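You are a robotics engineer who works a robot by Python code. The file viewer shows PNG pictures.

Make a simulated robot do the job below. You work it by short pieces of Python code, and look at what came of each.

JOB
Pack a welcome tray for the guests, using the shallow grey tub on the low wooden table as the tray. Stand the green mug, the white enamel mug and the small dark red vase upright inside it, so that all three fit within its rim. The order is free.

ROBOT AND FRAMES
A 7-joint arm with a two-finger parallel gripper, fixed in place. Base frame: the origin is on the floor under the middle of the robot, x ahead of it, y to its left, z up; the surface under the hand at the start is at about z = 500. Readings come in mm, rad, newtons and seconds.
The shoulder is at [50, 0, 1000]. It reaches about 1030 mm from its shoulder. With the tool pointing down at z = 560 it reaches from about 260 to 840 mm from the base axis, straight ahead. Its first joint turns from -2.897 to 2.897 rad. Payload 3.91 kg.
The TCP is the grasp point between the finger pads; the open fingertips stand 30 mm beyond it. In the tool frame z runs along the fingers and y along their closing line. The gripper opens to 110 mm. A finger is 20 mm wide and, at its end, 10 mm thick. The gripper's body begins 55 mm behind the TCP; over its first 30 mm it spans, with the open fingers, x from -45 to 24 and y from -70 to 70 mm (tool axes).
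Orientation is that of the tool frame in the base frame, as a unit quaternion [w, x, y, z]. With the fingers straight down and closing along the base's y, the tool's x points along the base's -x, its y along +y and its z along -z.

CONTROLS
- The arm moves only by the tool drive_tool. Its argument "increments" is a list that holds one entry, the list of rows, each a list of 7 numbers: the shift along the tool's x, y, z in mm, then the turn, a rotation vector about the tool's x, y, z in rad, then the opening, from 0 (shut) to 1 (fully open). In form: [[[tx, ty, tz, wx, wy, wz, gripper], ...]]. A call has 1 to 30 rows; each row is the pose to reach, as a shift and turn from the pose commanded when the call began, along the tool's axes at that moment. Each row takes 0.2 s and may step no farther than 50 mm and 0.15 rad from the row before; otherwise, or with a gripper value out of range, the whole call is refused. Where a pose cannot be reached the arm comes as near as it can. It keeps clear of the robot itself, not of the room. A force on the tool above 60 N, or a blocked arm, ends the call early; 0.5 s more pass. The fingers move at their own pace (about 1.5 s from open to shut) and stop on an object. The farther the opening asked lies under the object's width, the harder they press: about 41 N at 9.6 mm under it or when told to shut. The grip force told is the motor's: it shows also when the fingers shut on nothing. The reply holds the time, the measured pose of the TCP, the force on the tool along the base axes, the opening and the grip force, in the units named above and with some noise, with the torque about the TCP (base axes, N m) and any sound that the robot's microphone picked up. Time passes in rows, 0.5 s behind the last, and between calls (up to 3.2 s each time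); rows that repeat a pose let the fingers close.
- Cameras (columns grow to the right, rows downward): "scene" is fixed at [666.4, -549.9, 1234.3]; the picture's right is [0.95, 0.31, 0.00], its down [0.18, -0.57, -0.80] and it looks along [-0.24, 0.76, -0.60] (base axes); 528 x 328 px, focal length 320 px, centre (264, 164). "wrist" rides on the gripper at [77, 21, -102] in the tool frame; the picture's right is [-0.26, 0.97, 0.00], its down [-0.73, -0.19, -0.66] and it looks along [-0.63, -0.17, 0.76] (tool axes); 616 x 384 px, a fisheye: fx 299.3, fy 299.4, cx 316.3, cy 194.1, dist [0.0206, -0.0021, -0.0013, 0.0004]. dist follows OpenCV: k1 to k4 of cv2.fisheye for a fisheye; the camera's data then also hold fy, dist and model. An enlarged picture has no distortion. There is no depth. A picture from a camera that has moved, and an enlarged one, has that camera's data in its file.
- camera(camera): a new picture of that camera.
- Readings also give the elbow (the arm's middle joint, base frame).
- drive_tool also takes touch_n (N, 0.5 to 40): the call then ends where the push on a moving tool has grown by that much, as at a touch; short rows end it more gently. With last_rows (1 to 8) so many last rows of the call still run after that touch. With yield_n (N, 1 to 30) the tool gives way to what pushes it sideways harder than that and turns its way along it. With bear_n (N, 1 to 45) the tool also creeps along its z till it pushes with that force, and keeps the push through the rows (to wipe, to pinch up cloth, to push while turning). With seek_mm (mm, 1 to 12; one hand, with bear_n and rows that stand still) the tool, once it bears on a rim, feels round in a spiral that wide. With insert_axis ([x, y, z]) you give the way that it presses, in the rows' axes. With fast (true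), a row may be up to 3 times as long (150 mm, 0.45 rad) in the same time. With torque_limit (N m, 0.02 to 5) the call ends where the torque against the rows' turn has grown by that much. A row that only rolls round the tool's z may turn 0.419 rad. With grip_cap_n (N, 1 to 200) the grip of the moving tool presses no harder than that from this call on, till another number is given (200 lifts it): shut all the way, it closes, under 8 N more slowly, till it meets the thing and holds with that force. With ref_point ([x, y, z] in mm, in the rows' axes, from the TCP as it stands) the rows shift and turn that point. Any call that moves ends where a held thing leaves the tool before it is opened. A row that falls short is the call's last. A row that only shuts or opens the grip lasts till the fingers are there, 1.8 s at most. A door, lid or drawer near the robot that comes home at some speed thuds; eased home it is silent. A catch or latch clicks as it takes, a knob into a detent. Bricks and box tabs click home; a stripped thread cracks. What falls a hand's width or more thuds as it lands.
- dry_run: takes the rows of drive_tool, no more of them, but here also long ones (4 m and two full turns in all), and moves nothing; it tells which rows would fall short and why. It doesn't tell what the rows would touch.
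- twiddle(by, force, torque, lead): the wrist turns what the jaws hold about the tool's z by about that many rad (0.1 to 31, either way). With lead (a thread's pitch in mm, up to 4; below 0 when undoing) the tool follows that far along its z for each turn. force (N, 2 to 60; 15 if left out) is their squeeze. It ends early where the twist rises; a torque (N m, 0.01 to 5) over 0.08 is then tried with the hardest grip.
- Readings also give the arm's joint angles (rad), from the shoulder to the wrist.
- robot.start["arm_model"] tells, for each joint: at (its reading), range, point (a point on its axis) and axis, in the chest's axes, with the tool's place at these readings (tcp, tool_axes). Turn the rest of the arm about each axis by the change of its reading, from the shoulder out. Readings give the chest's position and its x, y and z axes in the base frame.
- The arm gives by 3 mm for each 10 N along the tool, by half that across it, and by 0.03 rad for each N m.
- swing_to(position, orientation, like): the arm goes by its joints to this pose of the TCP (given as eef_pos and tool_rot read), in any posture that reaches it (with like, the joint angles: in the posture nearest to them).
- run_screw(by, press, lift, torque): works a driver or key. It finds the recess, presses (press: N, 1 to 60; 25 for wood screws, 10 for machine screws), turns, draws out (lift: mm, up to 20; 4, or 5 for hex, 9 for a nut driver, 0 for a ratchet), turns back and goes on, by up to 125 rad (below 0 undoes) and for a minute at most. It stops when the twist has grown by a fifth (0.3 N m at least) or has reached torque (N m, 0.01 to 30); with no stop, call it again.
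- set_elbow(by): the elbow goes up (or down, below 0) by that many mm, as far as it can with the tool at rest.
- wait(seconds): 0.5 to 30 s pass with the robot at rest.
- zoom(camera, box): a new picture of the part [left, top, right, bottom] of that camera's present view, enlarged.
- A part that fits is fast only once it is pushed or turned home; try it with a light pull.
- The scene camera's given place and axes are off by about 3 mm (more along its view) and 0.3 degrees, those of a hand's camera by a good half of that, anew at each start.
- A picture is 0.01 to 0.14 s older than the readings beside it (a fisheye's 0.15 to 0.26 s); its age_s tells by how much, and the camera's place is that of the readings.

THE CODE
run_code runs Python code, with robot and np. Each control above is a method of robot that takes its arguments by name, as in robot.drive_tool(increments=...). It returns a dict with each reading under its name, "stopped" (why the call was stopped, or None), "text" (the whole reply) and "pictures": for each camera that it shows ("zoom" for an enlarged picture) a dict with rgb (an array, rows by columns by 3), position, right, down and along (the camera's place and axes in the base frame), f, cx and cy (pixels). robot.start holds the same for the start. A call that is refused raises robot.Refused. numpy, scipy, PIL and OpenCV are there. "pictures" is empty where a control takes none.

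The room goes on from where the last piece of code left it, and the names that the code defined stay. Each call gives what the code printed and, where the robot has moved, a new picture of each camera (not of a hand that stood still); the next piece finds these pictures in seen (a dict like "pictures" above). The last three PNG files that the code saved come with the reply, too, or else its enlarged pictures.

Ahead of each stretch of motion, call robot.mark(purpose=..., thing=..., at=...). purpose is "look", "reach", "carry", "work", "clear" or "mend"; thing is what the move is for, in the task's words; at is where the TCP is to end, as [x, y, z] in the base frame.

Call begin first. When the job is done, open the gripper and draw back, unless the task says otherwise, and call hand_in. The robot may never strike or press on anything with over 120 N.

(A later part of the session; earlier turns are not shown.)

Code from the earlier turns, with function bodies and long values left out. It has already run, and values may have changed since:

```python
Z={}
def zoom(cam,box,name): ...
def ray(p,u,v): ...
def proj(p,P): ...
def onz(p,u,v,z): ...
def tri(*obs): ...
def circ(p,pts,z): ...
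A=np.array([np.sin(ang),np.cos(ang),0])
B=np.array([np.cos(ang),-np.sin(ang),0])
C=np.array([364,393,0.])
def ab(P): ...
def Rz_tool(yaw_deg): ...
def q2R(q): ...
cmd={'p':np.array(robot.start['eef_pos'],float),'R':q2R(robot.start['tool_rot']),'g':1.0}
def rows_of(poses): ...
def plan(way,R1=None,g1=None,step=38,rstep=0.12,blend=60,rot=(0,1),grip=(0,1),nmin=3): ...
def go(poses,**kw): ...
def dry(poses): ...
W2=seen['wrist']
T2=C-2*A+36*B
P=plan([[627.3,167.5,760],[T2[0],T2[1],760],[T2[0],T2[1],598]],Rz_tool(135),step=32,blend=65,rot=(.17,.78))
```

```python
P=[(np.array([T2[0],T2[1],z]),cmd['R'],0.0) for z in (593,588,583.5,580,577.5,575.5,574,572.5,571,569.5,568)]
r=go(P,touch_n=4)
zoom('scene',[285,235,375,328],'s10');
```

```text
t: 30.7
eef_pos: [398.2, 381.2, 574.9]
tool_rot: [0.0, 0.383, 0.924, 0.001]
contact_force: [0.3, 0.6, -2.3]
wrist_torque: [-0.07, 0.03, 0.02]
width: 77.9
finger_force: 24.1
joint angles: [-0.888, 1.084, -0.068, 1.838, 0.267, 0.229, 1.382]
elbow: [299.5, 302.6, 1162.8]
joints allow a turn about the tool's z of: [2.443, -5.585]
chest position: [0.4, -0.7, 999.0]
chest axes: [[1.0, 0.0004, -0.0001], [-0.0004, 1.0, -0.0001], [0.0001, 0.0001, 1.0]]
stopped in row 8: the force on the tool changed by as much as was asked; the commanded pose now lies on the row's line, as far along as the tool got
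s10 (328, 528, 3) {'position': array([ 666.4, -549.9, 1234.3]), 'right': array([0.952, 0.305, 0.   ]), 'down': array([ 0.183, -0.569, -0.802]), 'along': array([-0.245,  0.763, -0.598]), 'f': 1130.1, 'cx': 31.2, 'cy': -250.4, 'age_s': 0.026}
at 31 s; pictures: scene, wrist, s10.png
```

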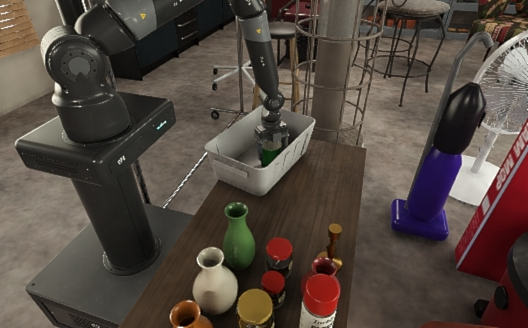

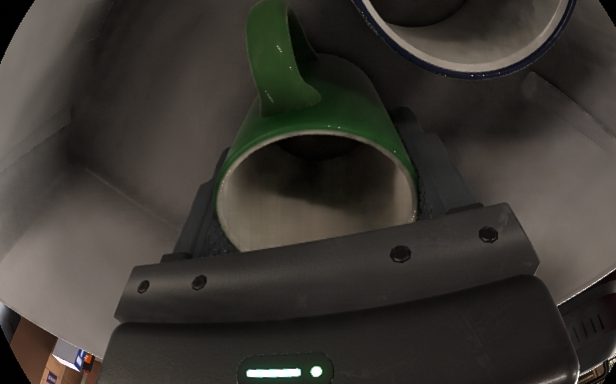

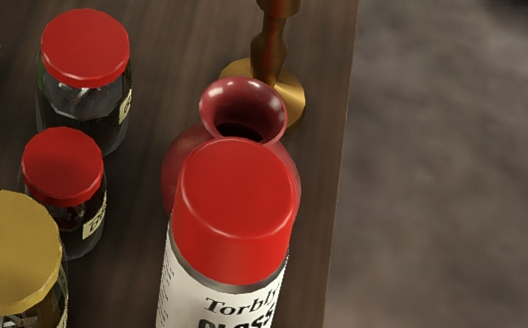

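```python
cmd.update(p=np.array([T2[0],T2[1],574.9]),R=Rz_tool(135))
robot.mark(purpose='clear',thing='green mug',at=[float(T2[0]),float(T2[1]),649])
p0=np.array([T2[0],T2[1],574.3])
P=[(p0,cmd['R'],0.0),(p0,cmd['R'],0.9)]+[(p0+[0,0,d],cmd['R'],0.9) for d in (6,22,46,74.5)]
r=go(P)
if not r['stopped']:
    W3=r['pictures'].get('wrist')
    robot.mark(purpose='reach',thing='small dark red vase',at=[664,-95,790])
    P=plan([[T2[0],T2[1],780],[664,-95,790]],Rz_tool(90),g1=0.78,blend=90,rot=(.1,.95),grip=(.2,.3))
    dry(P)
    r=go(P)
```

```text
t: 33.0
eef_pos: [397.4, 380.8, 650.0]
tool_rot: [0.001, 0.383, 0.924, 0.001]
contact_force: [0.5, 1.0, 0.1]
wrist_torque: [0.0, 0.0, 0.01]
width: 98.9
finger_force: 0.0
joint angles: [-0.916, 0.918, -0.103, 1.918, 0.265, 0.318, 1.388]
elbow: [271.3, 280.3, 1222.6]
joints allow a turn about the tool's z of: [2.269, -5.585]
chest position: [0.3, -0.7, 999.0]
chest axes: [[1.0, 0.0004, 0.0], [-0.0004, 1.0, -0.0001], [0.0, 0.0001, 1.0]]
20 every row is in reach
t: 37.4
eef_pos: [663.8, -95.4, 790.0]
tool_rot: [-0.001, 0.704, 0.71, 0.001]
contact_force: [-0.5, -0.1, -0.2]
wrist_torque: [0.06, -0.03, 0.01]
width: 85.8
finger_force: 0.1
joint angles: [-0.096, 0.822, -0.36, 1.625, 0.382, 0.766, 1.129]
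elbow: [383.1, 16.8, 1260.4]
joints allow a turn about the tool's z of: [2.269, -5.061]
chest position: [0.4, -0.8, 999.0]
chest axes: [[1.0, 0.0004, -0.0001], [-0.0004, 1.0, 0.0], [0.0001, 0.0, 1.0]]
at 37 s; pictures: scene, wrist
```

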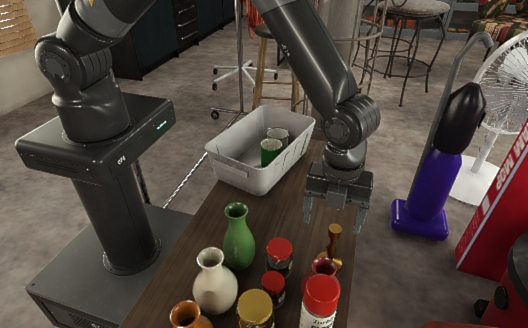

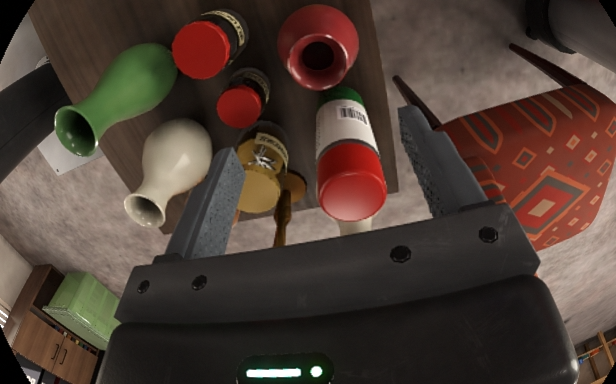

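```python
W4=seen['wrist']
zoom('wrist',[262,0,372,105],'w10')
zoom('wrist',[280,80,430,240],'w11')
print('vase',tri((Z['s6'],260,191),(W4,317,62)))
print('can',tri((Z['s2'],281,240),(W4,353,196)))
```

```text
w10 (616, 616, 3) {'position': array([684. , -18.1, 892.9]), 'right': array([ 0.968, -0.251, -0.004]), 'down': array([-0.187, -0.732,  0.655]), 'along': array([-0.167, -0.633, -0.756]), 'f': 1358.4, 'cx': 303.9, 'cy': 1031.6, 'age_s': 0.25}
w11 (616, 616, 3) {'position': array([684. , -18.1, 892.9]), 'right': array([ 0.968, -0.251, -0.004]), 'down': array([-0.187, -0.732,  0.655]), 'along': array([-0.167, -0.633, -0.756]), 'f': 1059.8, 'cx': 153.9, 'cy': 444.4, 'age_s': 0.25}
vase (array([662.5, -91.9, 621. ]), [1.9, 1.9])
can (array([ 668.8, -194.5,  694.4]), [2.2, 2.2])
at 37 s; pictures: w10.png, w11.png
```

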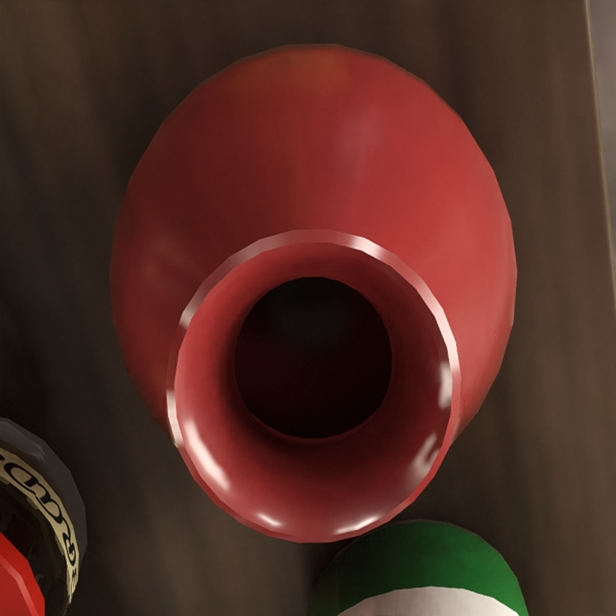

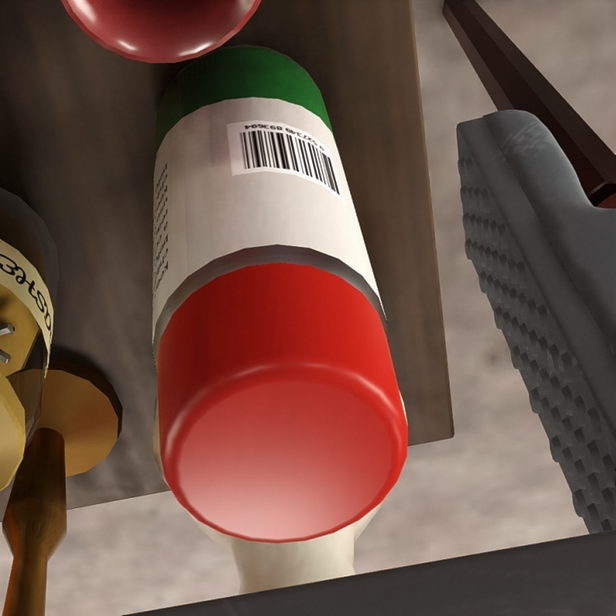

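```python
for z in (615,618,621,624):
    print(z,circ(Z['w10'],[(167,395),(462,385),(315,229),(313,542)],z),circ(Z['s6'],[(209,185),(311,197),(258,150),(225,160),(296,166),(222,214)],z))
for z in (595,600,605): print('throat',z,circ(Z['w10'],[(235,360),(393,357),(314,277),(314,438)],z))
for z in (535,540,545,550,555,560): print('belly',z,circ(Z['w10'],[(111,275),(517,272),(315,44),(170,112),(460,112)],z))
for z in (690,695):print('can',circ(Z['w11'],[(162,455),(408,445),(290,541),(285,363)],z))
print('jar1',tri((Z['s2'],185,150),(W4,200,50)),'jar2',tri((Z['s2'],171,223),(W4,239,108)))
# profile of the same-shaped white vase from the scene view
o=np.array([428,-179.5])
for u,v in [(115,172),(119,195),(114,210),(106,232),(105,255),(112,276)]:
    O,d=ray(Z['s3'],u,v);t=(o-O[:2])@d[:2]/(d[:2]@d[:2]);X=O+t*d;print(round(X[2]),round(np.linalg.norm(X[:2]-o),1))
```

```text
615 (array([665.1, -94.6,  28.3]), np.float64(0.1)) (array([661. , -87.4,  27.5]), np.float64(0.8))
618 (array([665.3, -93.8,  28. ]), np.float64(0.1)) (array([661. , -89.6,  27.4]), np.float64(0.8))
621 (array([665.5, -93. ,  27.7]), np.float64(0.1)) (array([661. , -91.9,  27.3]), np.float64(0.8))
624 (array([665.7, -92.2,  27.4]), np.float64(0.1)) (array([661.1, -94.1,  27.1]), np.float64(0.8))
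throat 595 (array([665.3, -93.4,  15.6]), np.float64(0.5))
throat 600 (array([665.6, -92.2,  15.3]), np.float64(0.5))
throat 605 (array([666. , -90.9,  15.1]), np.float64(0.4))
belly 535 (array([665.2, -94.2,  47.9]), np.float64(0.0))
belly 540 (array([665.5, -93.2,  47.2]), np.float64(0.0))
belly 545 (array([665.7, -92.1,  46.5]), np.float64(0.0))
belly 550 (array([666. , -91. ,  45.9]), np.float64(0.0))
belly 555 (array([666.3, -90. ,  45.2]), np.float64(0.0))
belly 560 (array([666.5, -88.9,  44.5]), np.float64(0.0))
can (array([ 670.2, -200.9,   30.9]), np.float64(0.4))
can (array([ 670.5, -196.4,   30.1]), np.float64(0.4))
jar1 (array([548. , -50.1, 591.5]), [2.4, 2.4]) jar2 (array([ 556.7, -132.6,  575.2]), [2.7, 2.7])
680 25.1
645 25.6
625 33.0
595 45.0
558 51.0
517 48.9
at 37 s; pictures: none, as the robot has not moved
```

```python
robot.mark(purpose='reach',thing='small dark red vase',at=[664.3,-92.5,616])
P=plan([[664.3,-92.5,616]],step=30)
P+=[(P[-1][0],P[-1][1],0.0)]
r=go(P,grip_cap_n=30)
zoom('scene',[270,190,390,300],'s11');
```

```text
t: 41.9
eef_pos: [665.2, -92.8, 618.1]
tool_rot: [-0.002, 0.708, 0.706, 0.0]
contact_force: [-0.3, -0.3, 0.4]
wrist_torque: [0.01, 0.02, 0.02]
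width: 55.2
finger_force: 23.8
joint angles: [-0.031, 1.129, -0.262, 1.527, 0.464, 0.552, 1.087]
elbow: [444.8, 3.0, 1143.9]
joints allow a turn about the tool's z of: [2.269, -5.236]
chest position: [0.4, -0.8, 999.0]
chest axes: [[1.0, 0.0004, -0.0001], [-0.0004, 1.0, 0.0], [0.0001, 0.0, 1.0]]
s11 (328, 528, 3) {'position': array([ 666.4, -549.9, 1234.3]), 'right': array([0.952, 0.305, 0.   ]), 'down': array([ 0.183, -0.569, -0.802]), 'along': array([-0.245,  0.763, -0.598]), 'f': 955.4, 'cx': 67.2, 'cy': -77.5, 'age_s': 0.031}
at 42 s; pictures: scene, wrist, s11.png
```

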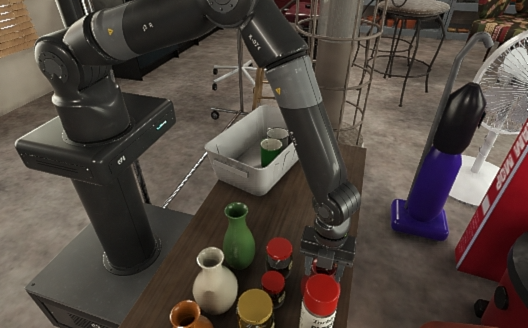

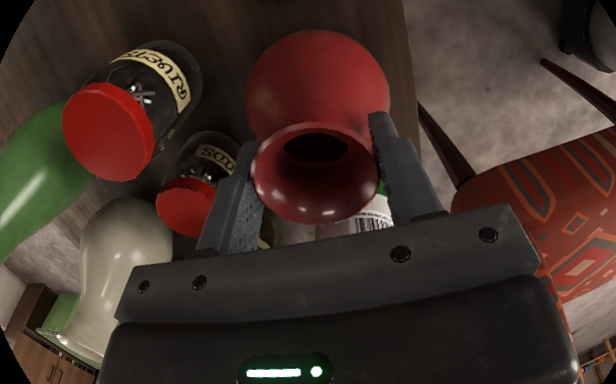

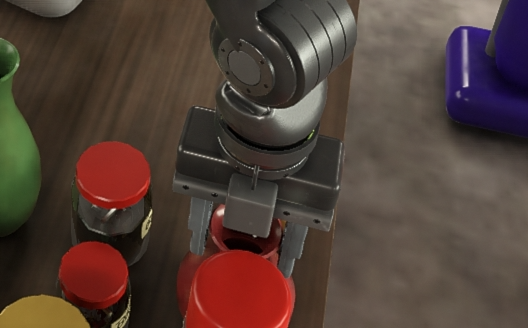

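```python
T3=C-100*A-15*B;print(T3)
robot.mark(purpose='carry',thing='small dark red vase',at=[float(T3[0]),float(T3[1]),622])
P=plan([[664.3,-92.5,660]],step=20)
r=go(P)
```

```text
[323.629 300.29    0.   ]
t: 43.3
eef_pos: [664.6, -93.2, 661.5]
tool_rot: [-0.002, 0.708, 0.706, 0.0]
contact_force: [0.2, -0.3, -2.1]
wrist_torque: [0.03, 0.01, 0.01]
width: 55.2
finger_force: 24.0
joint angles: [-0.049, 1.044, -0.286, 1.569, 0.449, 0.597, 1.096]
elbow: [432.3, 5.3, 1176.8]
joints allow a turn about the tool's z of: [2.269, -5.236]
chest position: [0.4, -0.8, 999.0]
chest axes: [[1.0, 0.0004, -0.0002], [-0.0004, 1.0, 0.0], [0.0002, 0.0, 1.0]]
at 43 s; pictures: scene, wrist
```

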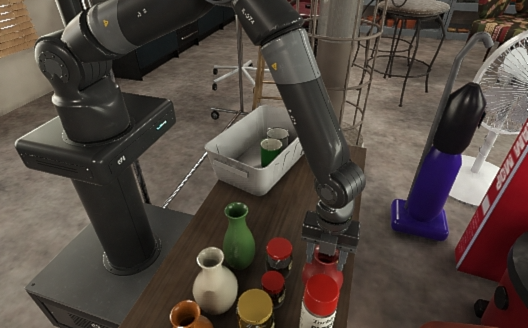

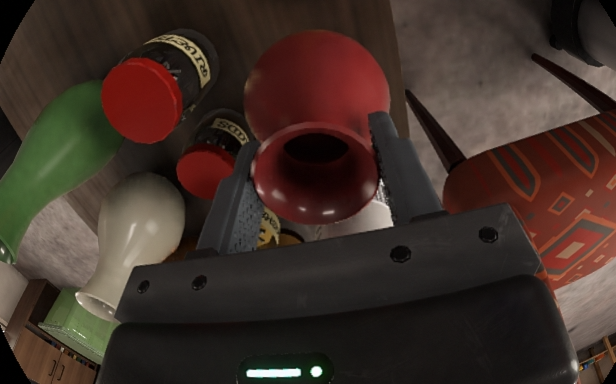

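```python
P=plan([[664.3,-92.5,835],[T3[0],T3[1],805],[T3[0],T3[1],645]],Rz_tool(135),step=31,blend=60,rot=(.18,.8))
dry(P)
d=robot.dry_run(increments=[rows_of(P+[(np.array([T3[0],T3[1],616]),P[-1][1],0.)])]);print(d['text'])
if 'every row is in reach' in d['text']:
    r=go(P)
```

```text
29 every row is in reach
every row is in reach
t: 49.4
eef_pos: [323.3, 299.6, 645.7]
tool_rot: [0.001, 0.382, 0.924, 0.0]
contact_force: [-0.6, 0.4, -3.0]
wrist_torque: [0.02, 0.0, 0.01]
width: 55.2
finger_force: 24.1
joint angles: [-0.857, 0.848, -0.026, 2.234, 0.284, 0.059, 1.34]
elbow: [273.6, 255.4, 1245.5]
joints allow a turn about the tool's z of: [2.618, -5.934]
chest position: [0.4, -0.7, 999.0]
chest axes: [[1.0, 0.0005, -0.0001], [-0.0005, 1.0, -0.0001], [0.0001, 0.0001, 1.0]]
at 49 s; pictures: scene, wrist
```

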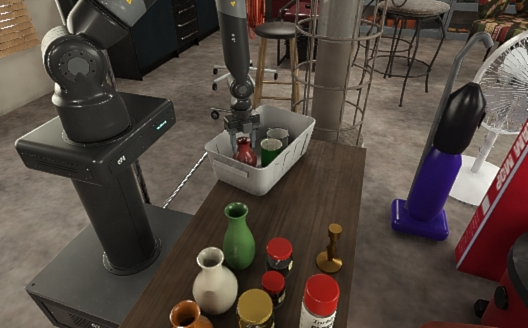

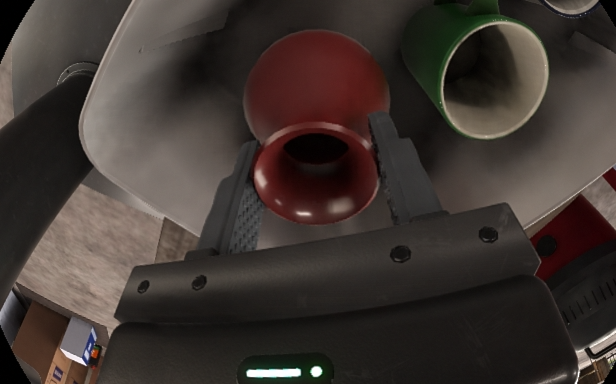

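```python
P=[(np.array([T3[0],T3[1],z]),cmd['R'],0.0) for z in (640,635,630.5,627,624.5,622.5,621,619.5,618,616.5,615)]
r=go(P,touch_n=3.5)
```

```text
t: 51.8
eef_pos: [323.4, 299.6, 621.2]
tool_rot: [0.001, 0.382, 0.924, 0.0]
contact_force: [-0.7, -1.0, -3.1]
wrist_torque: [0.03, 0.0, 0.01]
width: 55.2
finger_force: 24.2
joint angles: [-0.843, 0.911, -0.01, 2.206, 0.288, 0.023, 1.333]
elbow: [286.0, 269.1, 1228.3]
joints allow a turn about the tool's z of: [4.189, -5.934]
chest position: [0.4, -0.7, 999.0]
chest axes: [[1.0, 0.0005, -0.0001], [-0.0005, 1.0, -0.0001], [0.0001, 0.0001, 1.0]]
stopped in row 9: the force on the tool changed by as much as was asked; the commanded pose now lies on the row's line, as far along as the tool got
at 52 s; pictures: scene, wrist
```

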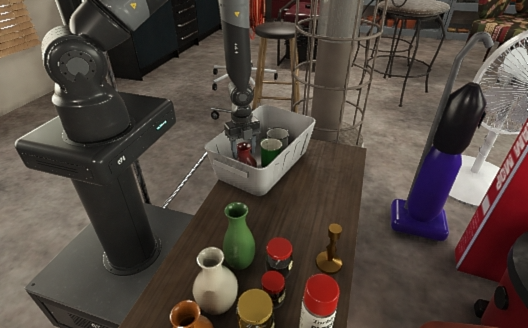

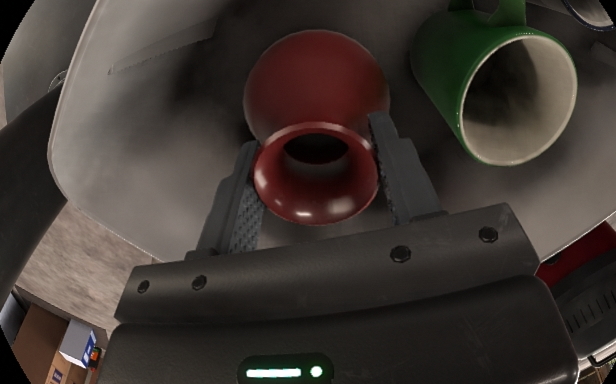

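```python
cmd.update(p=np.array([T3[0],T3[1],621.2]),R=Rz_tool(135))
robot.mark(purpose='clear',thing='small dark red vase',at=[295,385,860])
p0=np.array([T3[0],T3[1],620.3])
P=[(p0,cmd['R'],0.0),(p0,cmd['R'],0.75)]
cmd['g']=0.75
P+=plan([[T3[0],T3[1],740],[295,385,860]],g1=1.0,blend=45,grip=(.35,.7))
r=go(P)
zoom('scene',[195,95,325,205],'s12')
zoom('scene',[150,180,380,328],'s13');
```

```text
t: 55.8
eef_pos: [295.9, 381.9, 858.2]
tool_rot: [-0.001, 0.383, 0.924, 0.001]
contact_force: [-0.3, 0.0, 0.6]
wrist_torque: [-0.01, -0.01, 0.01]
width: 110.0
finger_force: 0.0
joint angles: [-1.236, 0.403, -0.272, 2.155, 0.192, 0.602, 1.611]
elbow: [126.6, 186.1, 1369.9]
joints allow a turn about the tool's z of: [1.92, -5.76]
chest position: [0.3, -0.7, 999.0]
chest axes: [[1.0, 0.0005, -0.0001], [-0.0005, 1.0, -0.0001], [0.0001, 0.0001, 1.0]]
s12 (328, 528, 3) {'position': array([ 666.4, -549.9, 1234.3]), 'right': array([0.952, 0.305, 0.   ]), 'down': array([ 0.183, -0.569, -0.802]), 'along': array([-0.245,  0.763, -0.598]), 'f': 955.4, 'cx': 275.9, 'cy': 205.7, 'age_s': 0.045}
s13 (328, 528, 3) {'position': array([ 666.4, -549.9, 1234.3]), 'right': array([0.952, 0.305, 0.   ]), 'down': array([ 0.183, -0.569, -0.802]), 'along': array([-0.245,  0.763, -0.598]), 'f': 710.1, 'cx': 261.8, 'cy': -35.5, 'age_s': 0.045}
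at 56 s; pictures: scene, wrist, s12.png, s13.png
```

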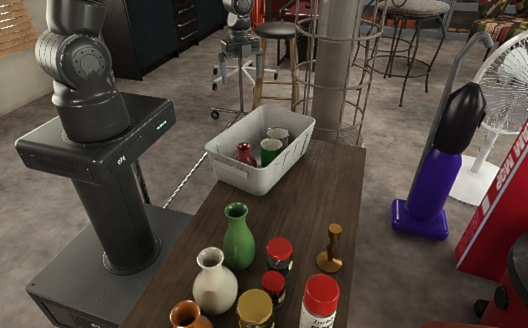

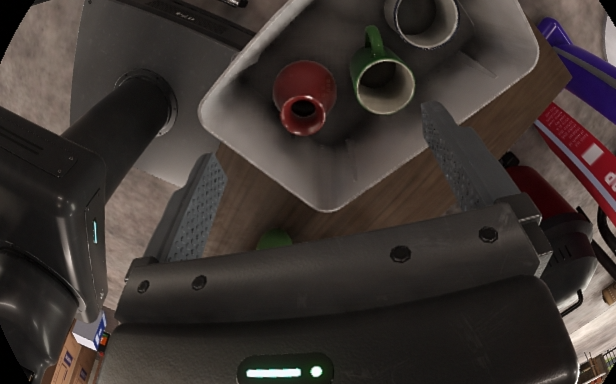

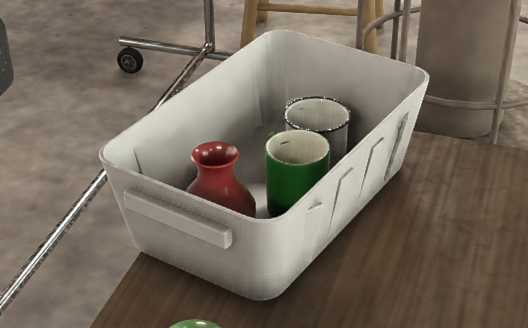

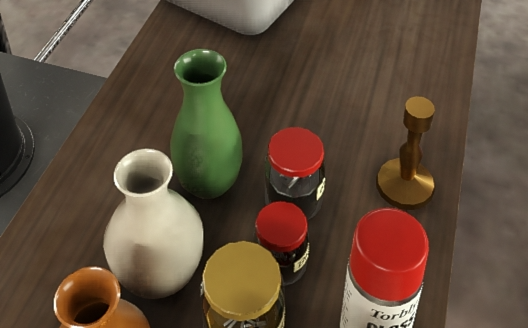

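Request:
hand_in()

```text
Handed in.
```

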